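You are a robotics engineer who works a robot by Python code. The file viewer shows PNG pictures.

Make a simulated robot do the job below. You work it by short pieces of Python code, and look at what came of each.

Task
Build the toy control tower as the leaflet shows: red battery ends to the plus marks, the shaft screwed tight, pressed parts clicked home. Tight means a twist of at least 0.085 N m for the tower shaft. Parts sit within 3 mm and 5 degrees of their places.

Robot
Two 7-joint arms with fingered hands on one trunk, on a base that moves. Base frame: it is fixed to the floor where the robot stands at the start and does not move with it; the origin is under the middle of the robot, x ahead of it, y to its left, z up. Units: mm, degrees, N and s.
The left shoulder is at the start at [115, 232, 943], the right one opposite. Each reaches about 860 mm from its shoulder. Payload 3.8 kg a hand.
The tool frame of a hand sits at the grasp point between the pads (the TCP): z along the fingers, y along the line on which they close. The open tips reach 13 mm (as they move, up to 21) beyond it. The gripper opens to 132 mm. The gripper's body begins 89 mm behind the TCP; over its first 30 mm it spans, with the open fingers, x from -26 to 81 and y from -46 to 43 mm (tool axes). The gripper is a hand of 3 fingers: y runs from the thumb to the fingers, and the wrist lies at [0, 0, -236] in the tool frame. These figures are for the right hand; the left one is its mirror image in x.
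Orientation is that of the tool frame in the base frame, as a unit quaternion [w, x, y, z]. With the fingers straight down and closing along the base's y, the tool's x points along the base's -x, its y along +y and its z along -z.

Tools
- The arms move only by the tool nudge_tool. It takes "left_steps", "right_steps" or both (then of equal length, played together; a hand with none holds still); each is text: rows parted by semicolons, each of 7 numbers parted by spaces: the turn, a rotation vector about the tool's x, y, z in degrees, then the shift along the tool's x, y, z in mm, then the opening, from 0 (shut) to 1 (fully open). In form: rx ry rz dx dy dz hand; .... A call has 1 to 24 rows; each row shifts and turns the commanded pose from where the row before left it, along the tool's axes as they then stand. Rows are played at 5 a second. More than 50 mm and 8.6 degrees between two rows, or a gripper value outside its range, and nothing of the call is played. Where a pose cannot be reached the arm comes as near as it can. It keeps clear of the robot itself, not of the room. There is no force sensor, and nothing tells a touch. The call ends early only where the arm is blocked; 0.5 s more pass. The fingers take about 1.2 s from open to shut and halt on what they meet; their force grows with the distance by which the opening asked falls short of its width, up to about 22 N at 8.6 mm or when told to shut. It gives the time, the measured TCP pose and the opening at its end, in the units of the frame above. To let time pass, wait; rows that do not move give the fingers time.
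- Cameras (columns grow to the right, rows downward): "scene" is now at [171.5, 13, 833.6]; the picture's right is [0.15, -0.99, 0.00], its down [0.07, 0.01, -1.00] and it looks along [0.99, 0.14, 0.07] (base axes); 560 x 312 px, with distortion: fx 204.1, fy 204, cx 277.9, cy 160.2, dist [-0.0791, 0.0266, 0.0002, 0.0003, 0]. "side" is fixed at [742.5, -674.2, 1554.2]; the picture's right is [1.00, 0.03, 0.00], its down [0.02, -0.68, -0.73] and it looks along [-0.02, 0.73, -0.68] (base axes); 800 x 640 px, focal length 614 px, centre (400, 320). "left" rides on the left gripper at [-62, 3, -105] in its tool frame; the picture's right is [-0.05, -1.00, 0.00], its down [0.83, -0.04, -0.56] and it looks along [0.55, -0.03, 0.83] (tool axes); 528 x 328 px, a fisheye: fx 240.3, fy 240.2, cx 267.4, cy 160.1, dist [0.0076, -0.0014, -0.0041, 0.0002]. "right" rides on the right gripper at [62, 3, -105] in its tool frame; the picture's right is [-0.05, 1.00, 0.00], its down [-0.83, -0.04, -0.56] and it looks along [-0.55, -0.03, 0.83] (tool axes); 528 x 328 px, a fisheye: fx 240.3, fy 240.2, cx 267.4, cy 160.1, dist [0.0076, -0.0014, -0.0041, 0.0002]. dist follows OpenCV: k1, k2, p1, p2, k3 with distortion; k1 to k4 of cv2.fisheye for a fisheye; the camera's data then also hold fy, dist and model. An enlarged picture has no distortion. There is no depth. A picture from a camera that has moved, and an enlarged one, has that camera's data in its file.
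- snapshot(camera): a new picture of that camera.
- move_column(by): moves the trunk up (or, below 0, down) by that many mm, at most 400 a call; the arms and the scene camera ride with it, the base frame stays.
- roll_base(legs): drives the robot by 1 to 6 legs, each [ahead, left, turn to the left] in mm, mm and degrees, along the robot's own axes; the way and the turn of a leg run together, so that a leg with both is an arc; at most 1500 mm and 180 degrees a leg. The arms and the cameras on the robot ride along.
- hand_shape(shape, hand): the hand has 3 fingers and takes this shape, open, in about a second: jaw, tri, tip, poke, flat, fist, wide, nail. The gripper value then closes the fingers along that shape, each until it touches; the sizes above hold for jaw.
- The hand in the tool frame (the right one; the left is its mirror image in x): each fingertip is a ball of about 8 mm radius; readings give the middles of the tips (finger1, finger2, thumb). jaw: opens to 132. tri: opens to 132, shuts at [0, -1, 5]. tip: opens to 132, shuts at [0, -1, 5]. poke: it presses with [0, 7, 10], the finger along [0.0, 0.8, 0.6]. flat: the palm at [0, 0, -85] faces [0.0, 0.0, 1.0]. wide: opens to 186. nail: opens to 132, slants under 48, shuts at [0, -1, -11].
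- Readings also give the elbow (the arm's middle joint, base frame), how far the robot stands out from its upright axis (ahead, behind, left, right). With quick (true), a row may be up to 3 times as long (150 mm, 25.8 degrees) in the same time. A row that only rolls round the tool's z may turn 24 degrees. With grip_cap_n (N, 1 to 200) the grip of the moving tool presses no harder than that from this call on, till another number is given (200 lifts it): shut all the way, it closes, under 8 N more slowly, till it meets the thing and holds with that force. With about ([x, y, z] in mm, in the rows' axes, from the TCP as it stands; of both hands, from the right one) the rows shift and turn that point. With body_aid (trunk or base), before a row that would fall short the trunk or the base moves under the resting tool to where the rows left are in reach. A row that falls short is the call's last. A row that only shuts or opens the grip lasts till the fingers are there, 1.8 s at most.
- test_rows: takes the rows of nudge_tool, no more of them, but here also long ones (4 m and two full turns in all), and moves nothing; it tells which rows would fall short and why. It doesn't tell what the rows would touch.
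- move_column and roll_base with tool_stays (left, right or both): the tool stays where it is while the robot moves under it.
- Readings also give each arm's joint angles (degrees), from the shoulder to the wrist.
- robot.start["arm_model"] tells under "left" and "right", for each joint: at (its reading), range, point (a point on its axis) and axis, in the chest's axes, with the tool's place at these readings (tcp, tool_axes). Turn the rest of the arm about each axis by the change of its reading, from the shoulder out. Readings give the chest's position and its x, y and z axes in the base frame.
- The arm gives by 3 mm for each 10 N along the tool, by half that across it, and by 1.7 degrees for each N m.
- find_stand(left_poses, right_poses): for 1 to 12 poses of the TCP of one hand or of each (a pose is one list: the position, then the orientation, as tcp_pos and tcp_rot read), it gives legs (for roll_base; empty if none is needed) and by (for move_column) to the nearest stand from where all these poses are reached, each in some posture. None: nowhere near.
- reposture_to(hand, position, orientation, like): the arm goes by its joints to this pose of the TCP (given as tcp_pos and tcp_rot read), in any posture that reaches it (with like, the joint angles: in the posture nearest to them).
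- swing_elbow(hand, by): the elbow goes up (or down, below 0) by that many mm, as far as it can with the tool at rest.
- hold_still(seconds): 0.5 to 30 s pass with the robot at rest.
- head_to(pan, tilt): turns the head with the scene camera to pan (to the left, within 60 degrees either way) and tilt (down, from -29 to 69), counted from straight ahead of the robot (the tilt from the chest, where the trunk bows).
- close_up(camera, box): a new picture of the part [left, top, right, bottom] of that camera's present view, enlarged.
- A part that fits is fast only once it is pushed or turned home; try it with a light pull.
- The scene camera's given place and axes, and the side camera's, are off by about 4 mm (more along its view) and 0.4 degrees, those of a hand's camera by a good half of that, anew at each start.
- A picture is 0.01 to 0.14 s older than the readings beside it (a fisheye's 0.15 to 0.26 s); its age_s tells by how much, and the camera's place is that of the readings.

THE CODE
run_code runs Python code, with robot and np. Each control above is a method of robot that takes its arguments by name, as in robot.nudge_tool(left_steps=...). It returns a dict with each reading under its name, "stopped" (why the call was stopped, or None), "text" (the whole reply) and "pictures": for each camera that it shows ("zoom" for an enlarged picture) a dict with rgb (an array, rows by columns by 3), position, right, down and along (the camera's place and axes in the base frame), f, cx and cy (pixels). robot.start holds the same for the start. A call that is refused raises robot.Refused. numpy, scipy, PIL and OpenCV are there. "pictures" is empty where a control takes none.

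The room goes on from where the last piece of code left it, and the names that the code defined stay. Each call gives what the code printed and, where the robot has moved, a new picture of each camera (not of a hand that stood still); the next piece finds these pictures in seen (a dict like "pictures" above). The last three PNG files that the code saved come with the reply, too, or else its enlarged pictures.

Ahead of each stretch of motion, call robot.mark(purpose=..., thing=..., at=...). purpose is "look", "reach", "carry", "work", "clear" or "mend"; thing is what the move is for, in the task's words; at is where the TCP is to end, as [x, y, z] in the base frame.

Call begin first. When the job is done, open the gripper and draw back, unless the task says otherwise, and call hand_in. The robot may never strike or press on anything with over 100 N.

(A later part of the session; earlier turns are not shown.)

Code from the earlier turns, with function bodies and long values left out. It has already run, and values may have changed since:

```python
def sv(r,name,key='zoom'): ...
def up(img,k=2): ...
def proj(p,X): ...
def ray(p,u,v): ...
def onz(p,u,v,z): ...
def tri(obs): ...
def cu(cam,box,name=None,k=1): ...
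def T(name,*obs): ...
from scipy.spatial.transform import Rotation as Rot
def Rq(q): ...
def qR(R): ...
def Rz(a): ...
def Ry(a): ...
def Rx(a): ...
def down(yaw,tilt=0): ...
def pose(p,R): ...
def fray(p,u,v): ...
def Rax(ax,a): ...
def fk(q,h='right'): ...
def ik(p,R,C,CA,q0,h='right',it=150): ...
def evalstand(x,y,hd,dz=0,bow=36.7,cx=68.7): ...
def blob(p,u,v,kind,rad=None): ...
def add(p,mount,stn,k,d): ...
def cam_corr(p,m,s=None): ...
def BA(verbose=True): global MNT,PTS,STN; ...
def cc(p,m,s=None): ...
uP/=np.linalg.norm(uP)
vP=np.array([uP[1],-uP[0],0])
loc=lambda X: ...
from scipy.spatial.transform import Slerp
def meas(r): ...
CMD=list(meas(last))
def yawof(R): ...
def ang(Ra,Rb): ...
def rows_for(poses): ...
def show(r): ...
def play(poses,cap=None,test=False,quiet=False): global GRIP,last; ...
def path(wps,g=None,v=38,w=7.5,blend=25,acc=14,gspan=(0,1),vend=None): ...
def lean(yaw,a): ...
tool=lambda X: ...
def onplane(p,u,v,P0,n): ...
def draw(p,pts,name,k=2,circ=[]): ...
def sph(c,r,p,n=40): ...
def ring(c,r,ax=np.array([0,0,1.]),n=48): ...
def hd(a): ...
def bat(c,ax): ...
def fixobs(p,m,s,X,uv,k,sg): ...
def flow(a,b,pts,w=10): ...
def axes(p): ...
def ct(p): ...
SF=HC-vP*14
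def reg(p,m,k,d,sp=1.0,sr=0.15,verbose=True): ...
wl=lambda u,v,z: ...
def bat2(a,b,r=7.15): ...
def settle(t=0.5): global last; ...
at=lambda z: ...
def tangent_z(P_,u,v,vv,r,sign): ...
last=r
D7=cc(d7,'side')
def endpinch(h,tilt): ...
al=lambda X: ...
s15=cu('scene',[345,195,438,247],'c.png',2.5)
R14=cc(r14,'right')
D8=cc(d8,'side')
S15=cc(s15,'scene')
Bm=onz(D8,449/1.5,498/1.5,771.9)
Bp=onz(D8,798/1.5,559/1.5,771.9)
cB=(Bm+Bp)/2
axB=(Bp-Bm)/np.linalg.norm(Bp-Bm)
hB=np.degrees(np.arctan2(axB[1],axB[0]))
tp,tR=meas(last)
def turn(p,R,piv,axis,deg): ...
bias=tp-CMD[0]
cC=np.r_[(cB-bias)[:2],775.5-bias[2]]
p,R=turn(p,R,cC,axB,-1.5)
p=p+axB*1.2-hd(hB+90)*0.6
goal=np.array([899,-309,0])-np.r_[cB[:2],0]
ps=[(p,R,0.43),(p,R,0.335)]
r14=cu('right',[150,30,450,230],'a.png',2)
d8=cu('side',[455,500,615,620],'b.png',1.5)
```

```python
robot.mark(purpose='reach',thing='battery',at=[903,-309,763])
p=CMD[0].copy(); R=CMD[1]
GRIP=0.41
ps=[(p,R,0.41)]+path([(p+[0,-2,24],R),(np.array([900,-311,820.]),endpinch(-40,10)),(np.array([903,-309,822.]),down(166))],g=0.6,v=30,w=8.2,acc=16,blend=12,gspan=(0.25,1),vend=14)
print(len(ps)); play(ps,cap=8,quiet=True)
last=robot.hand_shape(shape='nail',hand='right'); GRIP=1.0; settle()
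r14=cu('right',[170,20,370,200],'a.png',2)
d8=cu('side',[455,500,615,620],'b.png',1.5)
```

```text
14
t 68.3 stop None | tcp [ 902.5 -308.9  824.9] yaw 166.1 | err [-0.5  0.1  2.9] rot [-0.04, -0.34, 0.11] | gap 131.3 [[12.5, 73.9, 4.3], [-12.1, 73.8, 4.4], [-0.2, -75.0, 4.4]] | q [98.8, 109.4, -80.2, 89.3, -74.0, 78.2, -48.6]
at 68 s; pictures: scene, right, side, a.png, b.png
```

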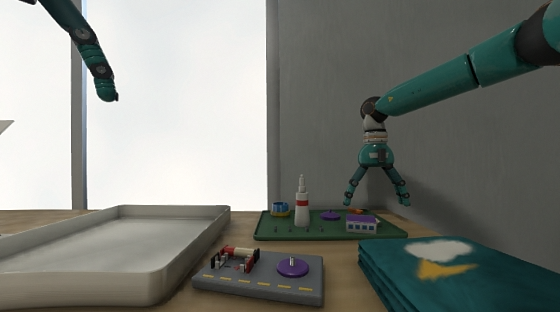

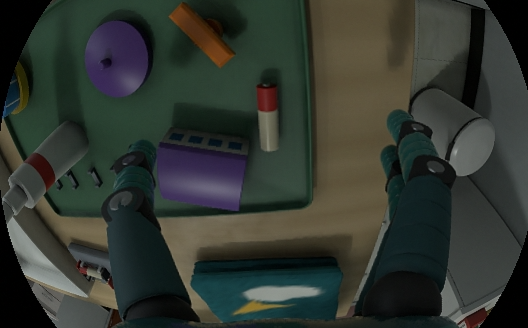

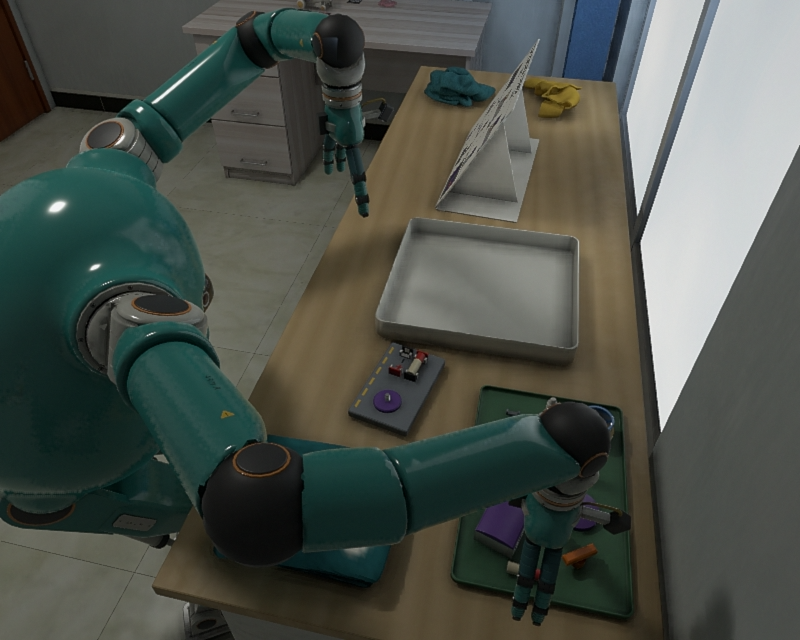

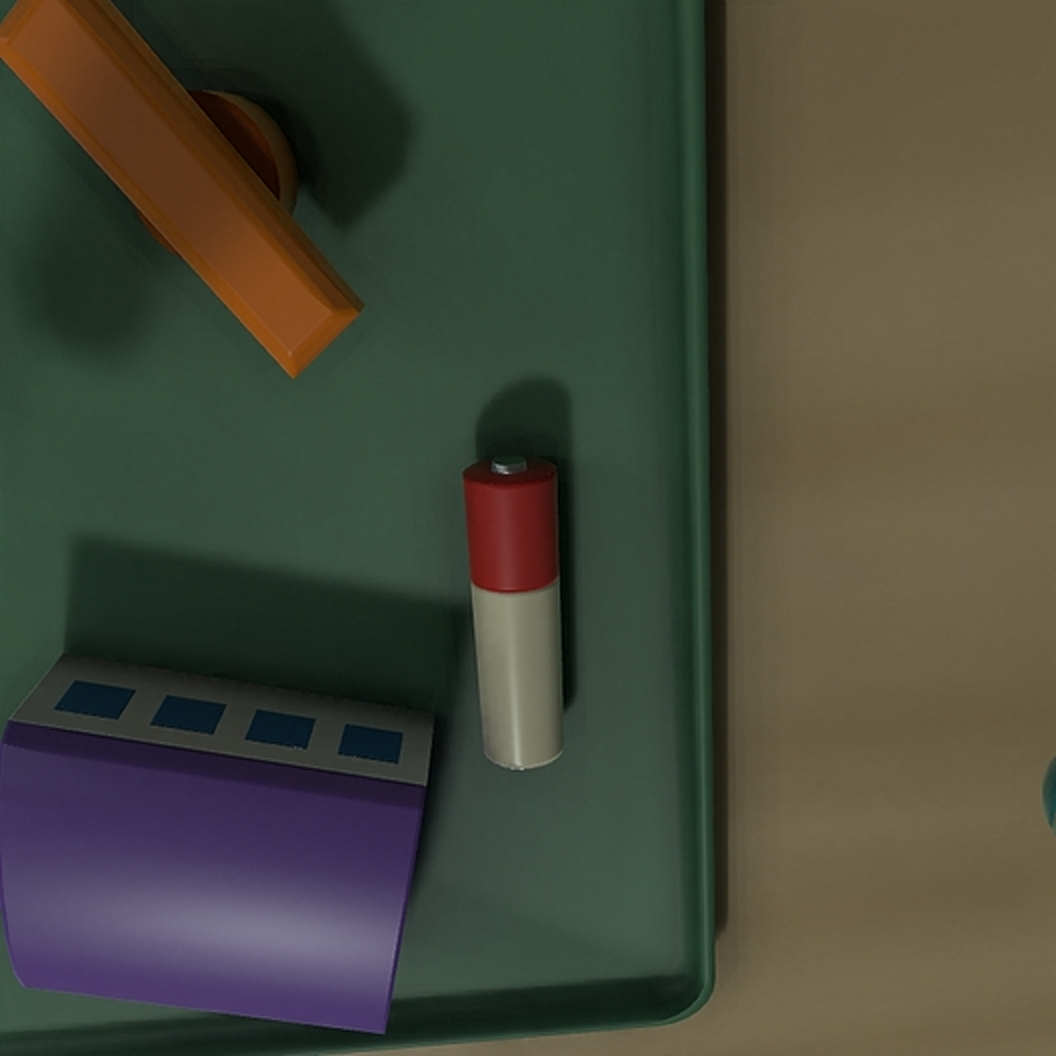

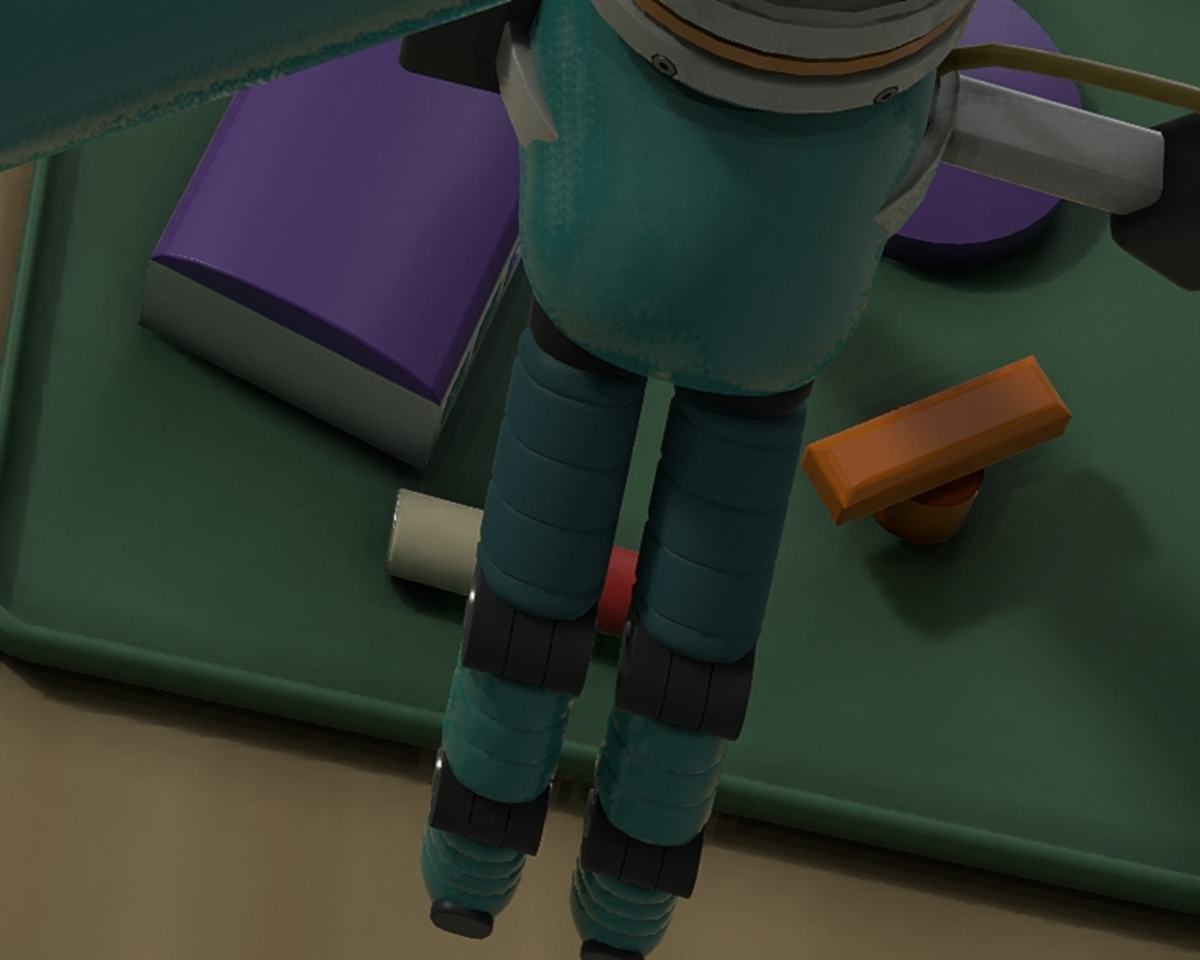

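```python
D8=cc(d8,'side')
PTS['nBBRb']=onz(D7,425/1.5,467/1.5,764.9); PTS['nBBRt']=onz(D7,441/1.5,404/1.5,788.7); PTS['nBBLt']=onz(D7,574/1.5,112/1.5,788.7); PTS['nBFRt']=onz(D7,150/1.5,259/1.5,788.7)
PTS['nR1']=onz(D7,801/1.5,463/1.5,783); PTS['nR2']=onz(D7,839/1.5,524/1.5,783)
for k in ('nBBRb','nBBRt','nBBLt','nBFRt'): print(k,PTS[k])
R14=reg(r14,'right',2,dict(nBBRb=(434,712),nBBRt=(428,786),nBBLt=(8,720),nBFRt=(386,1034)))
Bp=onz(R14,509/2,461/2,771.9); Bm=onz(R14,523/2,752/2,771.9); print(Bm,Bp,onz(D8,394/1.5,532/1.5,771.9),np.linalg.norm(Bp-Bm))
axB=(Bp-Bm)/np.linalg.norm(Bp-Bm); hB=np.degrees(np.arctan2(axB[1],axB[0])); cB=(Bm+Bp)/2; print(cB,hB)
def tcp_from_cam(Pc):
    Ct=ct(Pc); R=axes(Pc)@axes(Ct).T; return Pc['position']-R@Ct['position'],R
tpv,tRv=tcp_from_cam(R14); print('tcp by camera',tpv,yawof(tRv),tpv-CMD[0])
print('rim',(onz(R14,703/2,600/2,772)-cB)@hd(hB+90))
```

```text
nBBRb [ 883.1 -287.3  764.9]
nBBRt [ 883.  -287.5  788.7]
nBBLt [ 913.1 -230.6  788.7]
nBFRt [ 833.9 -261.9  788.7]
reg right dpos [-0.7  0.7 -0.6] drot [0.02, -0.01, -0.03] maxres 1.6
[ 874.9 -301.2  771.9] [ 923.3 -313.6  771.9] [ 875.3 -302.7  771.9] 50.004593885299485
[ 899.1 -307.4  771.9] -14.371854687009241
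tcp by camera [ 902.2 -309.1  823.5] 166.15521854670175 [-0.8 -0.1  1.5]
rim -29.787963666697024
at 68 s; pictures: none, as the robot has not moved
```

```python
bias=np.array([-0.8,-0.1,2.0]); cB=np.array([899.2,-307.9,771.9])
R=lean(165.7,-1.5); tg=cB+axB*4+hd(hB+90)*0.8; tg[2]=763.3; tg-=bias
p=CMD[0].copy()
zs=[821,819,815,809,800,789,778,770,765,762.3,tg[2]]; gs=[0.8,0.6,0.4,0.25,0.17,0.17,0.17,0.17,0.17,0.17,0.17]
sl=Slerp([0,1],Rot.from_matrix([CMD[1],R]))
ps=[(np.r_[(p+(tg-p)*min(1,(i+1)/5))[:2],z],sl(min(1,(i+1)/5)).as_matrix(),g) for i,(z,g) in enumerate(zip(zs,gs))]
play(ps,quiet=True); settle()
r14=cu('right',[170,80,370,220],'a.png',2)
d8=cu('side',[455,500,615,620],'b.png',1.5)
s15=cu('scene',[335,195,428,247],'c.png',2.5)
```

```text
t 71.4 stop None | tcp [ 903.8 -306.1  765.3] yaw 165.6 | err [-0.3  1.9  4. ] rot [-0.39, -0.37, -0.06] | gap 21.4 [[11.6, 18.5, -11.8], [-11.5, 18.6, -11.4], [-0.2, -20.5, -12.5]] | q [93.0, 105.4, -82.8, 89.2, -76.3, 70.2, -46.4]
at 71 s; pictures: scene, right, side, a.png, b.png, c.png
```

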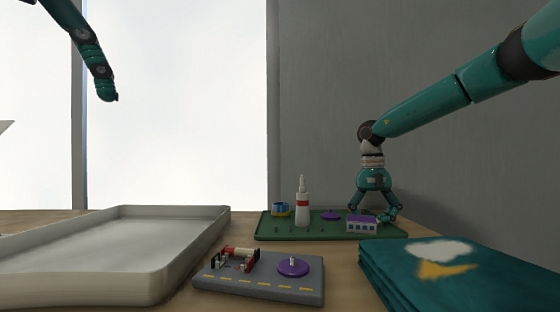

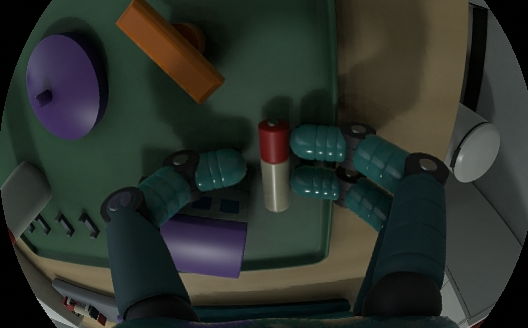

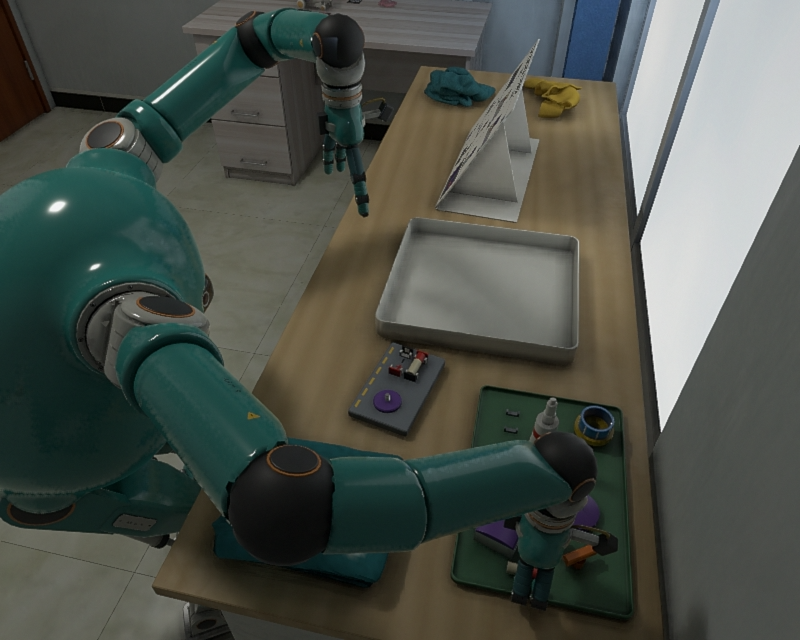

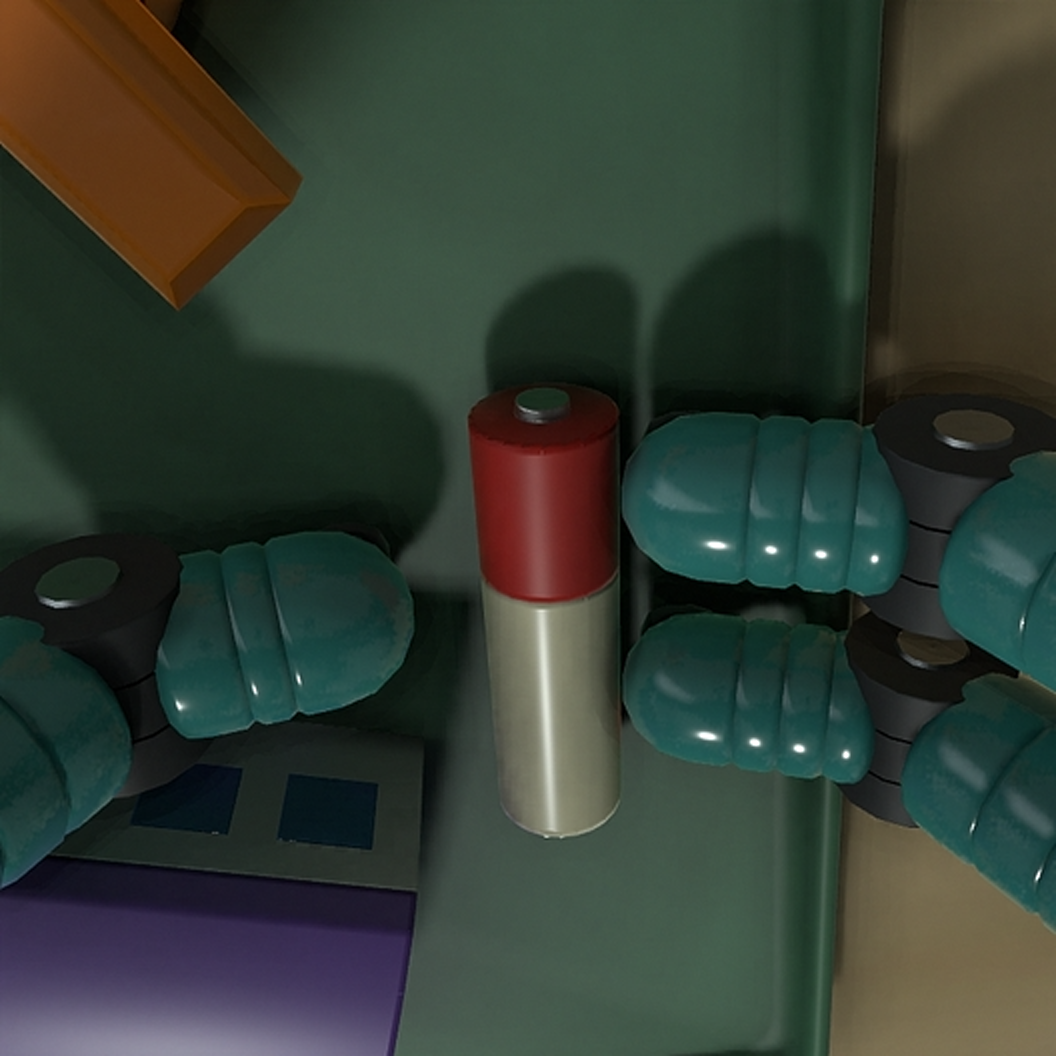

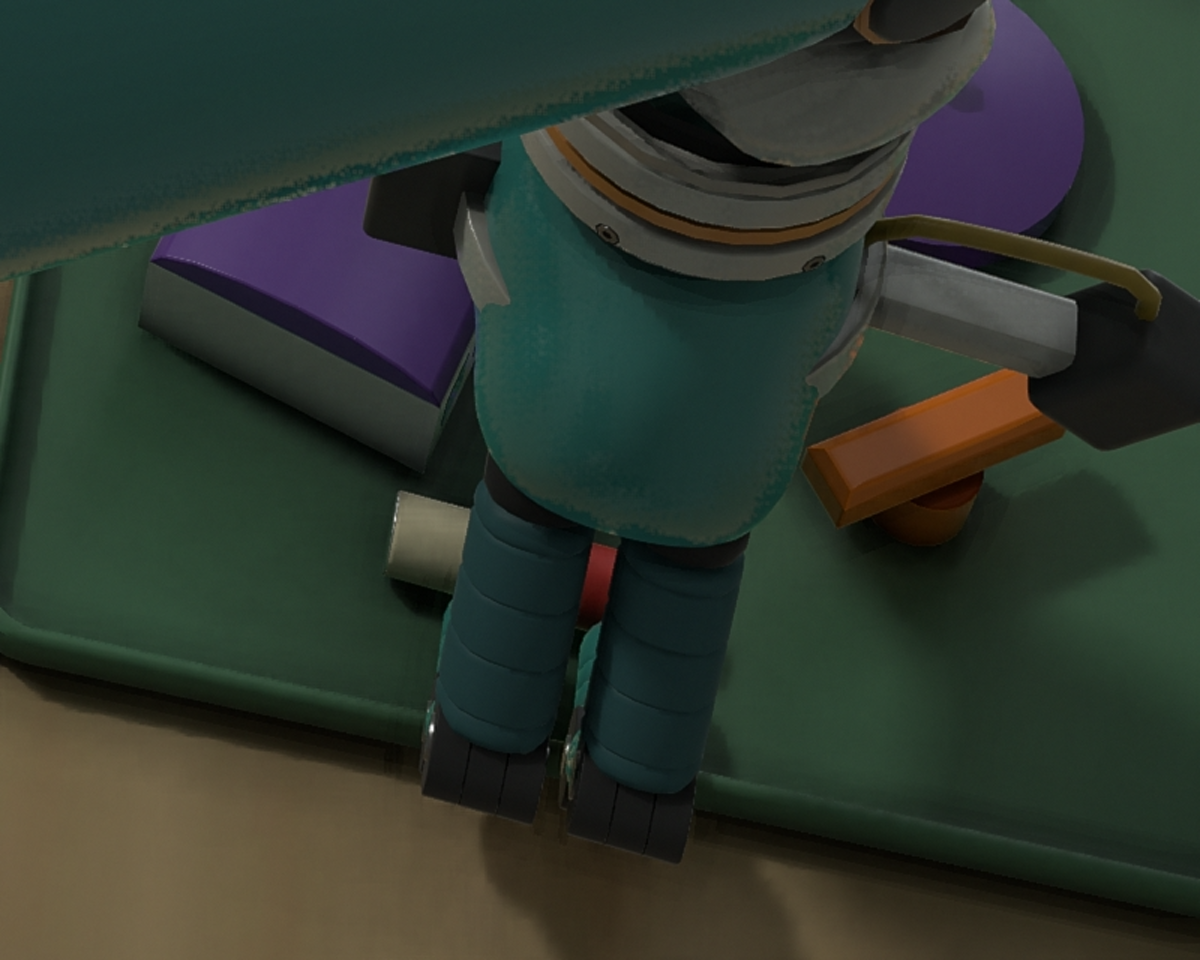

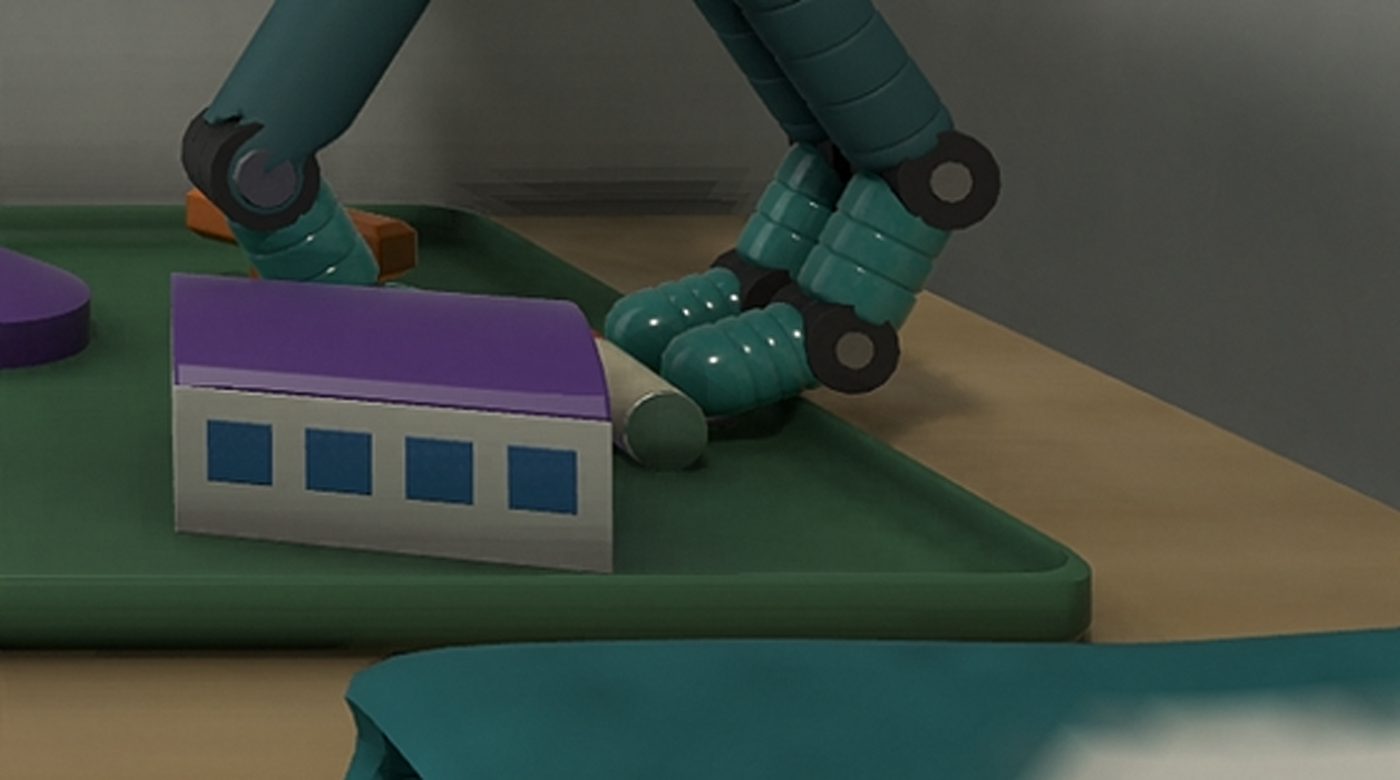

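```python
p=CMD[0]+[0,0,0.3]; R=CMD[1]
play([(p,R,0.0),(p,R,0.0),(p,R,0.0)],cap=5)
robot.mark(purpose='carry',thing='battery',at=[725.7,47.6,790])
play([(p+[0,0,z],R,0.0) for z in (6,14,22)],quiet=True); settle()
r14=cu('right',[190,100,350,220],'a.png',2)
s15=cu('scene',[335,195,428,247],'c.png',2.5)
```

```text
t 72.9 stop None | tcp [ 903.8 -309.5  763.2] yaw 165.8 | err [-0.3 -1.5  1.6] rot [-0.27, -0.27, 0.05] | gap 9.5 [[12.2, 12.3, -10.2], [-12.1, 12.7, -11.1], [0.0, -13.7, -12.0]] | q [92.9, 105.6, -82.8, 89.2, -76.2, 70.1, -46.5]
t 74.4 stop None | tcp [ 903.1 -307.5  786.6] yaw 165.8 | err [-1.   0.5  3. ] rot [-0.15, -0.28, 0.05] | gap 8.9 [[11.9, 10.5, -11.3], [-12.1, 12.7, -11.1], [0.0, -13.7, -12.0]] | q [94.2, 106.8, -80.9, 89.6, -76.0, 73.4, -46.5]
at 74 s; pictures: scene, right, side, a.png, c.png
```

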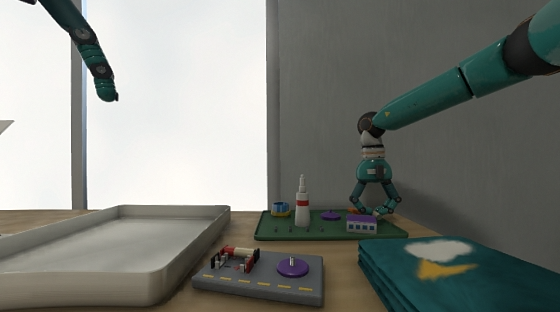

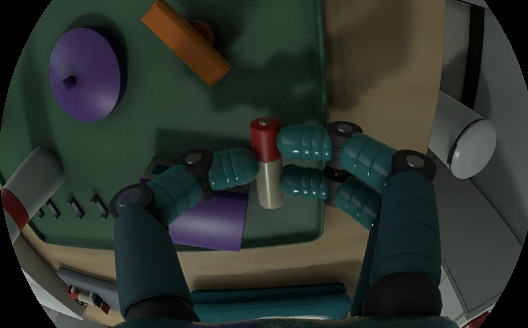

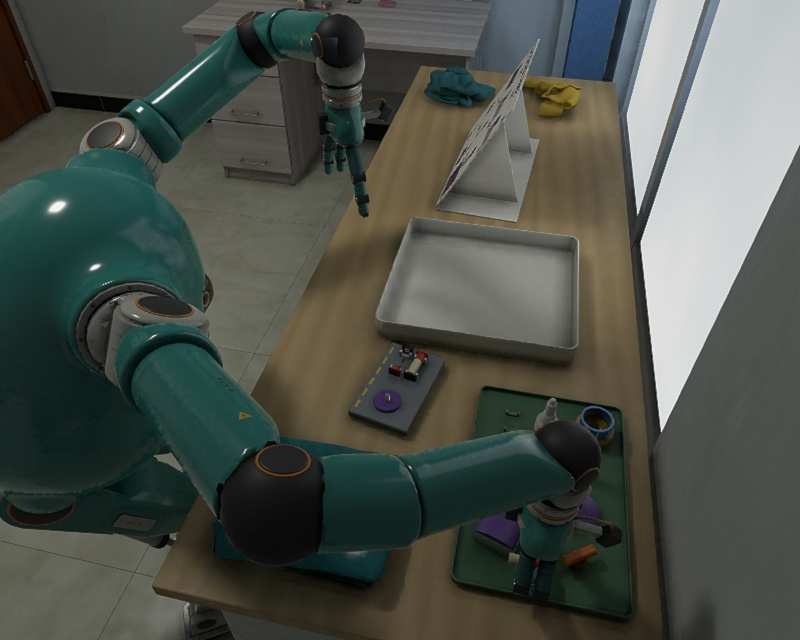

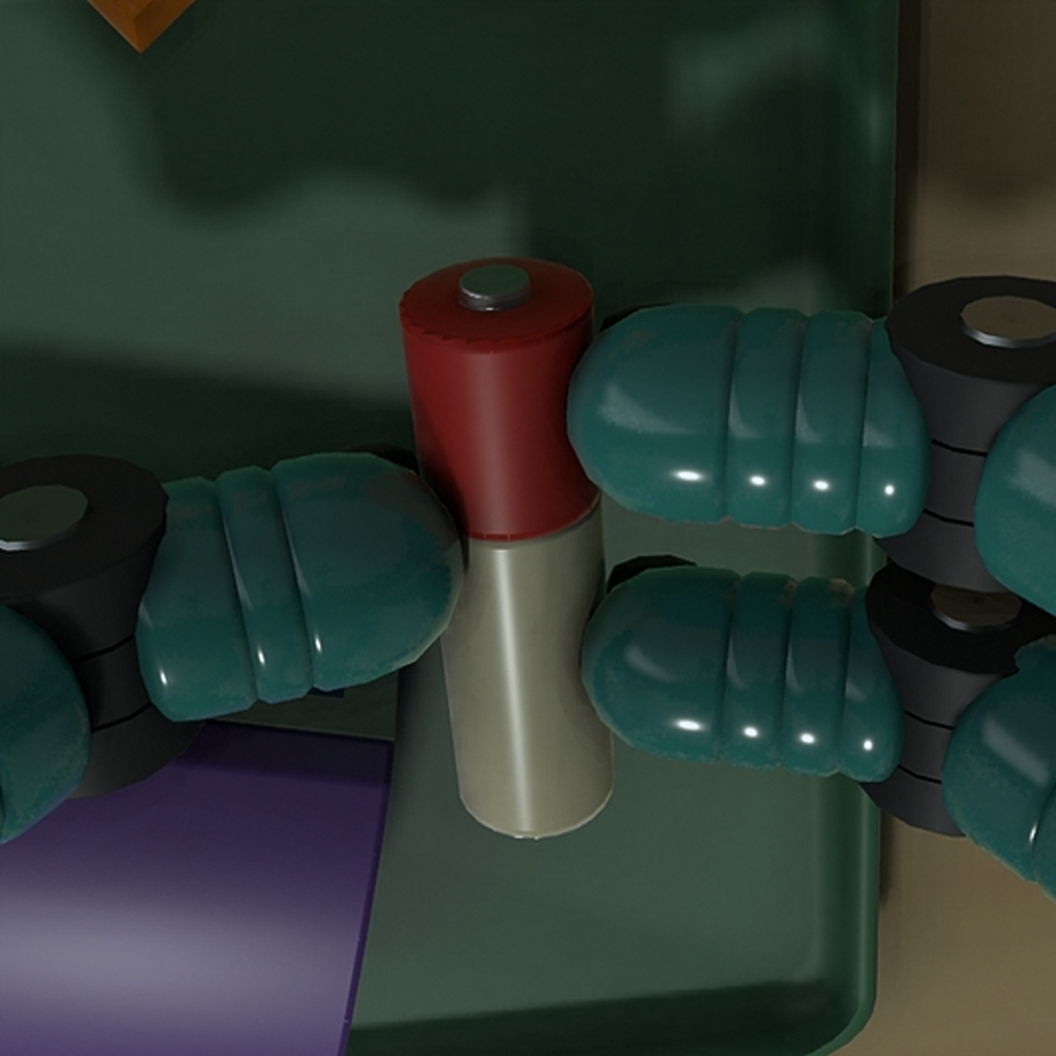

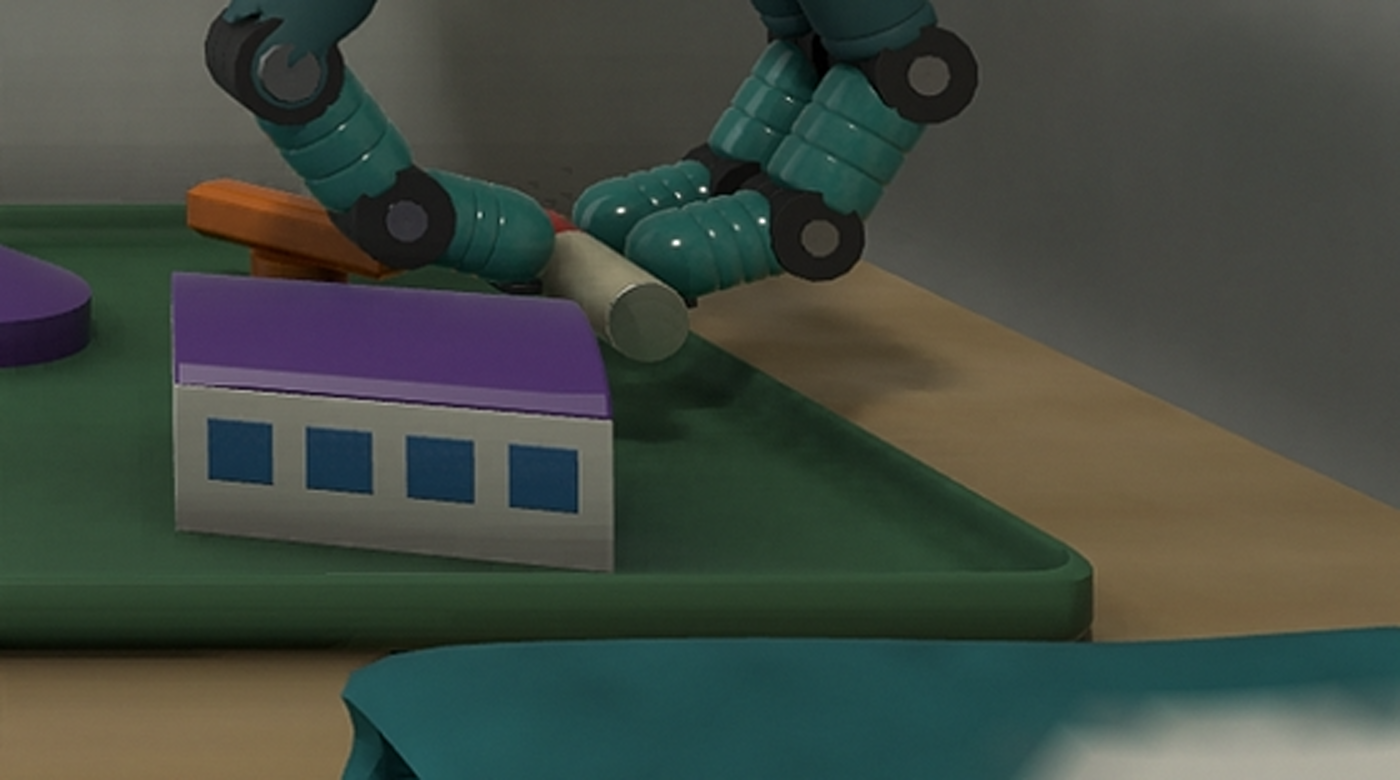

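```python
Ct=ct(r14); a=onz(Ct,494/2,283/2,-5.5); b=onz(Ct,536/2,790/2,-5.5); print(a,b,np.linalg.norm(a-b),np.degrees(np.arctan2(a[1]-b[1],a[0]-b[0])))
bt=(a+b)/2; R=down(67.7)
biasH=1.5*uP+1.0*vP+np.array([0,-0.5,0.9])
tg=np.r_[SF[:2],808]-R@bt-biasH; print(tg)
p=CMD[0]
ps=path([(p+[-4,4,36],lean(160,-1)),(np.array([800,-125,835.]),down(112)),(tg+[6,-14,14],down(71)),(tg,R)],v=36,w=8,acc=10,blend=25,vend=5)
print(len(ps)); play(ps,test=True); play(ps,quiet=True); settle(0.6)
r12=cu('right',[150,60,350,225],'a.png',2)
s11=cu('scene',[190,228,283,280],'b.png',2.5)
l4=cu('left',[385,30,465,110],'c.png',2)
```

```text
[19.9 -1.7 -5.5] [-30.2  -0.9  -5.5] 50.15900144171137 -0.8172396220431151
[721.1  42.8 801.6]
18
every row is in reach
right fingertips at the last pose, as now bent (base frame): [[707.0, 36.0, 813.0], [715.0, 59.0, 813.0], [734.0, 37.0, 814.0]]
t 79.1 stop None | tcp [722.1  42.8 801.9] yaw 67.6 | err [ 1.  -0.   0.3] rot [0.1, -0.35, -0.13] | gap 8.5 [[11.9, 10.5, -11.3], [-12.1, 12.7, -11.1], [0.0, -13.7, -12.0]] | q [109.2, 70.9, -74.4, 122.9, -87.7, 84.9, 124.2]
at 79 s; pictures: scene, right, side, a.png, b.png, c.png
```

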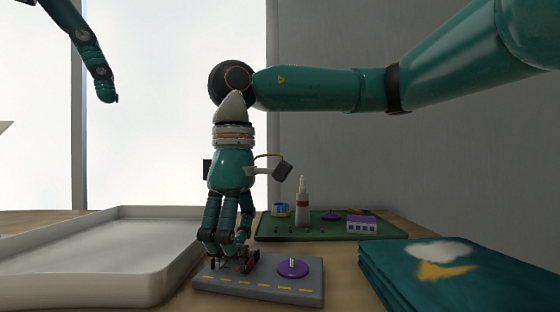

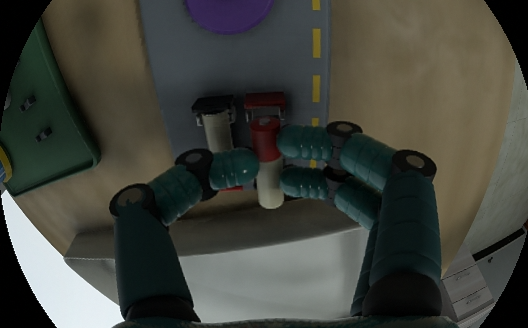

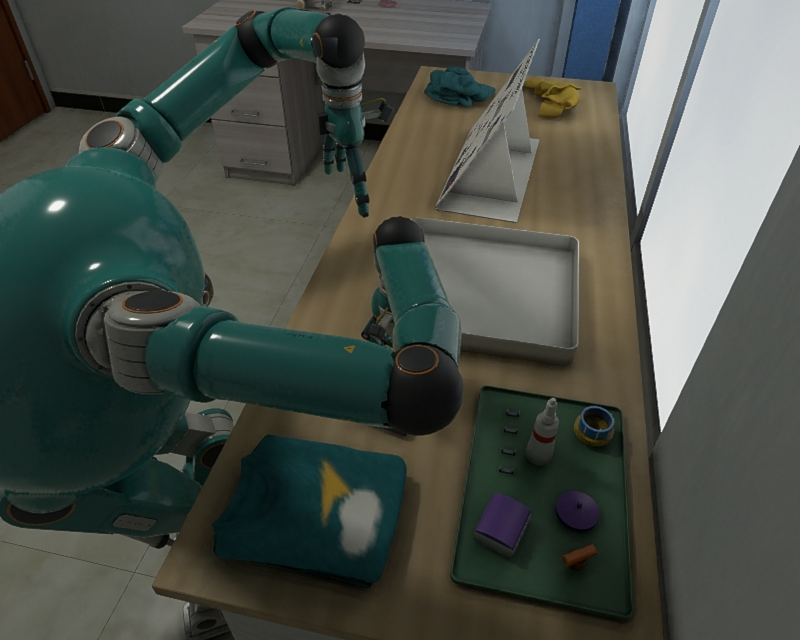

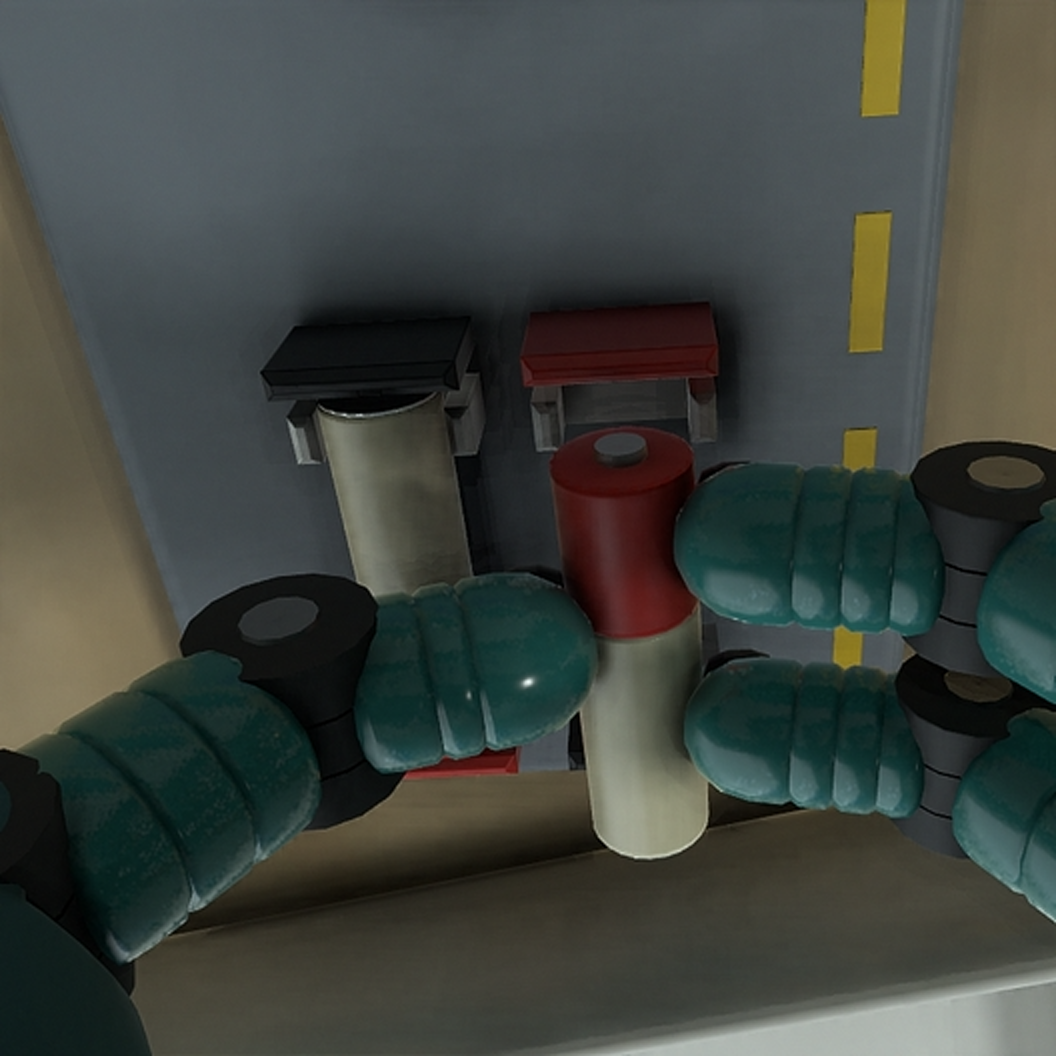

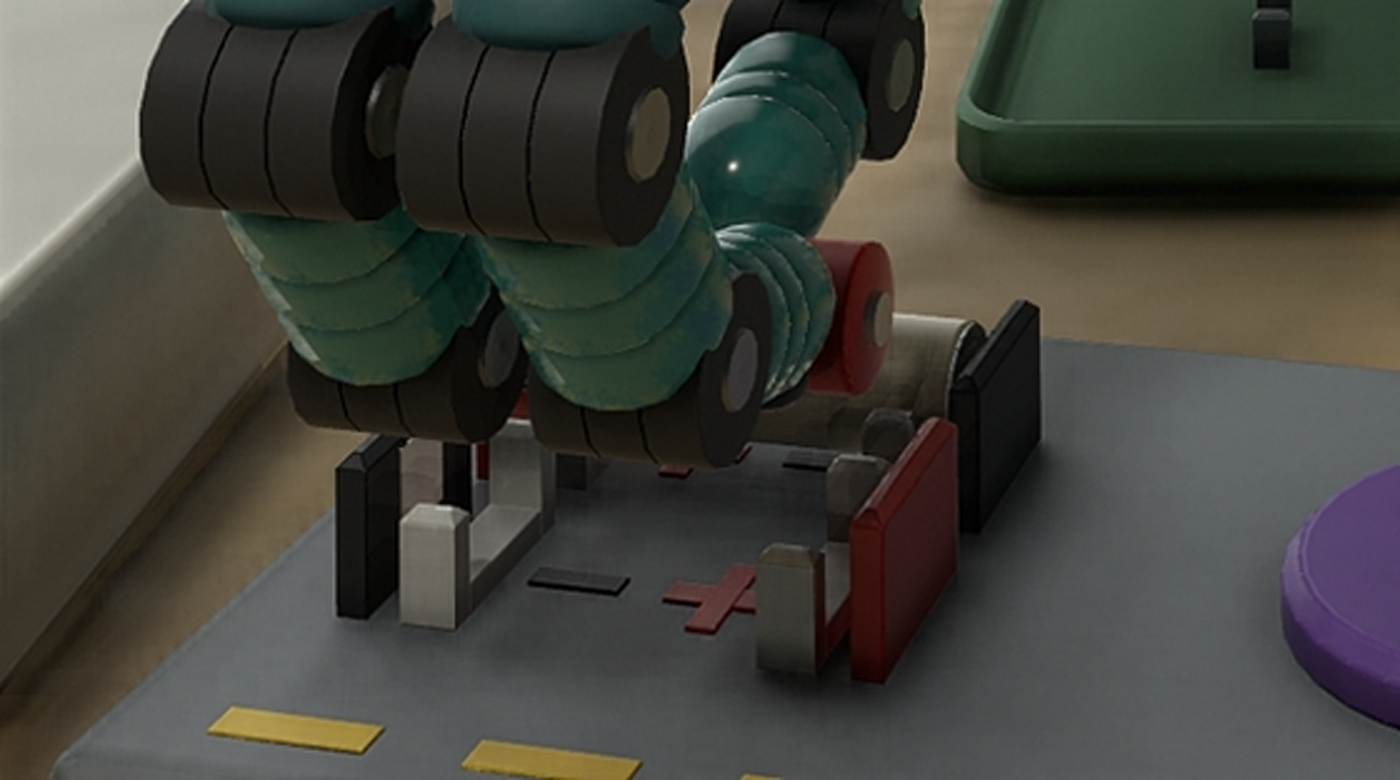

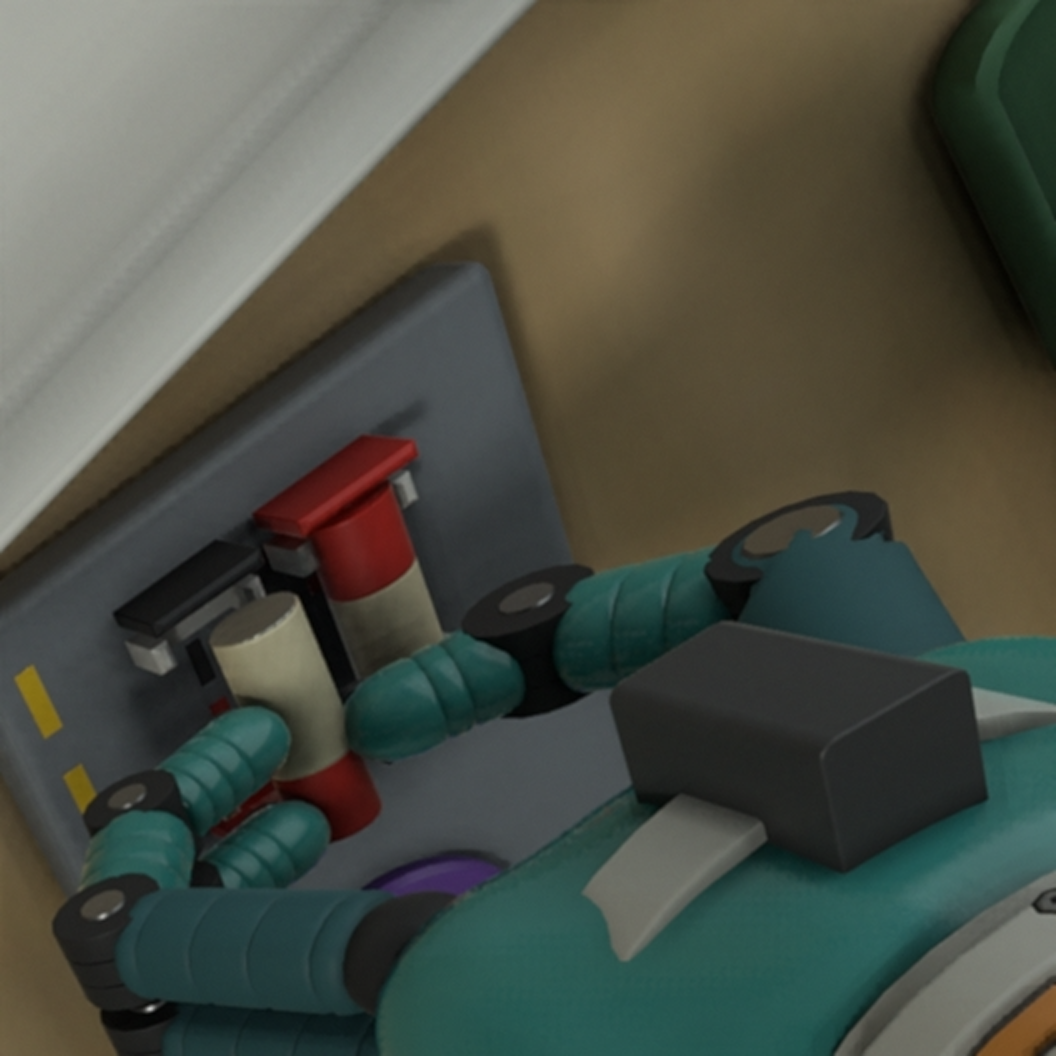

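```python
R12=reg(r12,'right',2,dict(D3=(870,281),FR1=(705,417),FR2=(546,426),BR1=(464,432),BR2=(304,440)))
S11=reg(s11,'scene',2.5,dict(D1=(296,730),MF=(579,581),FL1=(436,508),FR1=(792,549),FR2=(858,457),BR1=(893,412)))
L4=reg(l4,'left',2,dict(D1=(39,701),FL1=(165,661),BL1=(305,560),BL2=(407,490)))
Xp=T('nub',(R12,620/2,446/2),(S11,881/2.5,319/2.5)); print(loc(Xp))
Xm=T('minus',(R12,651/2,822/2),(L4,255/2,621/2)); print(loc(Xm))
```

```text
reg right dpos [-0.5  0.9  2.1] drot [-0.05, 0.04, 0.02] maxres 0.8
reg scene dpos [ 1.1  0.1 -0.7] drot [-0.07, 0.04, 0.09] maxres 0.9
reg left dpos [-0.2 -0.1  0.2] drot [-0.04, 0.01, 0.01] maxres 0.9
nub [716.5  24.6 808.4] [0.1 0.1]
[-24.8 -13.8 808.4]
minus [734.6  70.7 809.3] [0.1 0.1]
[ 24.8 -14.6 809.3]
at 79 s; pictures: none, as the robot has not moved
```

```python
p=CMD[0].copy(); R=CMD[1]; d=0.4*vP
play([(p+d+[0,0,z],R,0) for z in (-1.5,-4.5,-8,-11,-12.6)],quiet=True); settle()
r12=cu('right',[150,60,350,225],'a.png',2)
s11=cu('scene',[190,228,283,280],'b.png',2.5)
l4=cu('left',[385,30,465,110],'c.png',2)
```

```text
t 80.8 stop None | tcp [722.7  41.7 789.2] yaw 67.6 | err [ 1.3 -1.   0.2] rot [0.1, -0.35, -0.13] | gap 8.5 [[11.9, 10.5, -11.3], [-12.1, 12.7, -11.1], [0.0, -13.7, -12.0]] | q [107.7, 70.4, -75.1, 122.8, -89.6, 83.9, 124.2]
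at 81 s; pictures: scene, right, side, a.png, b.png, c.png
```

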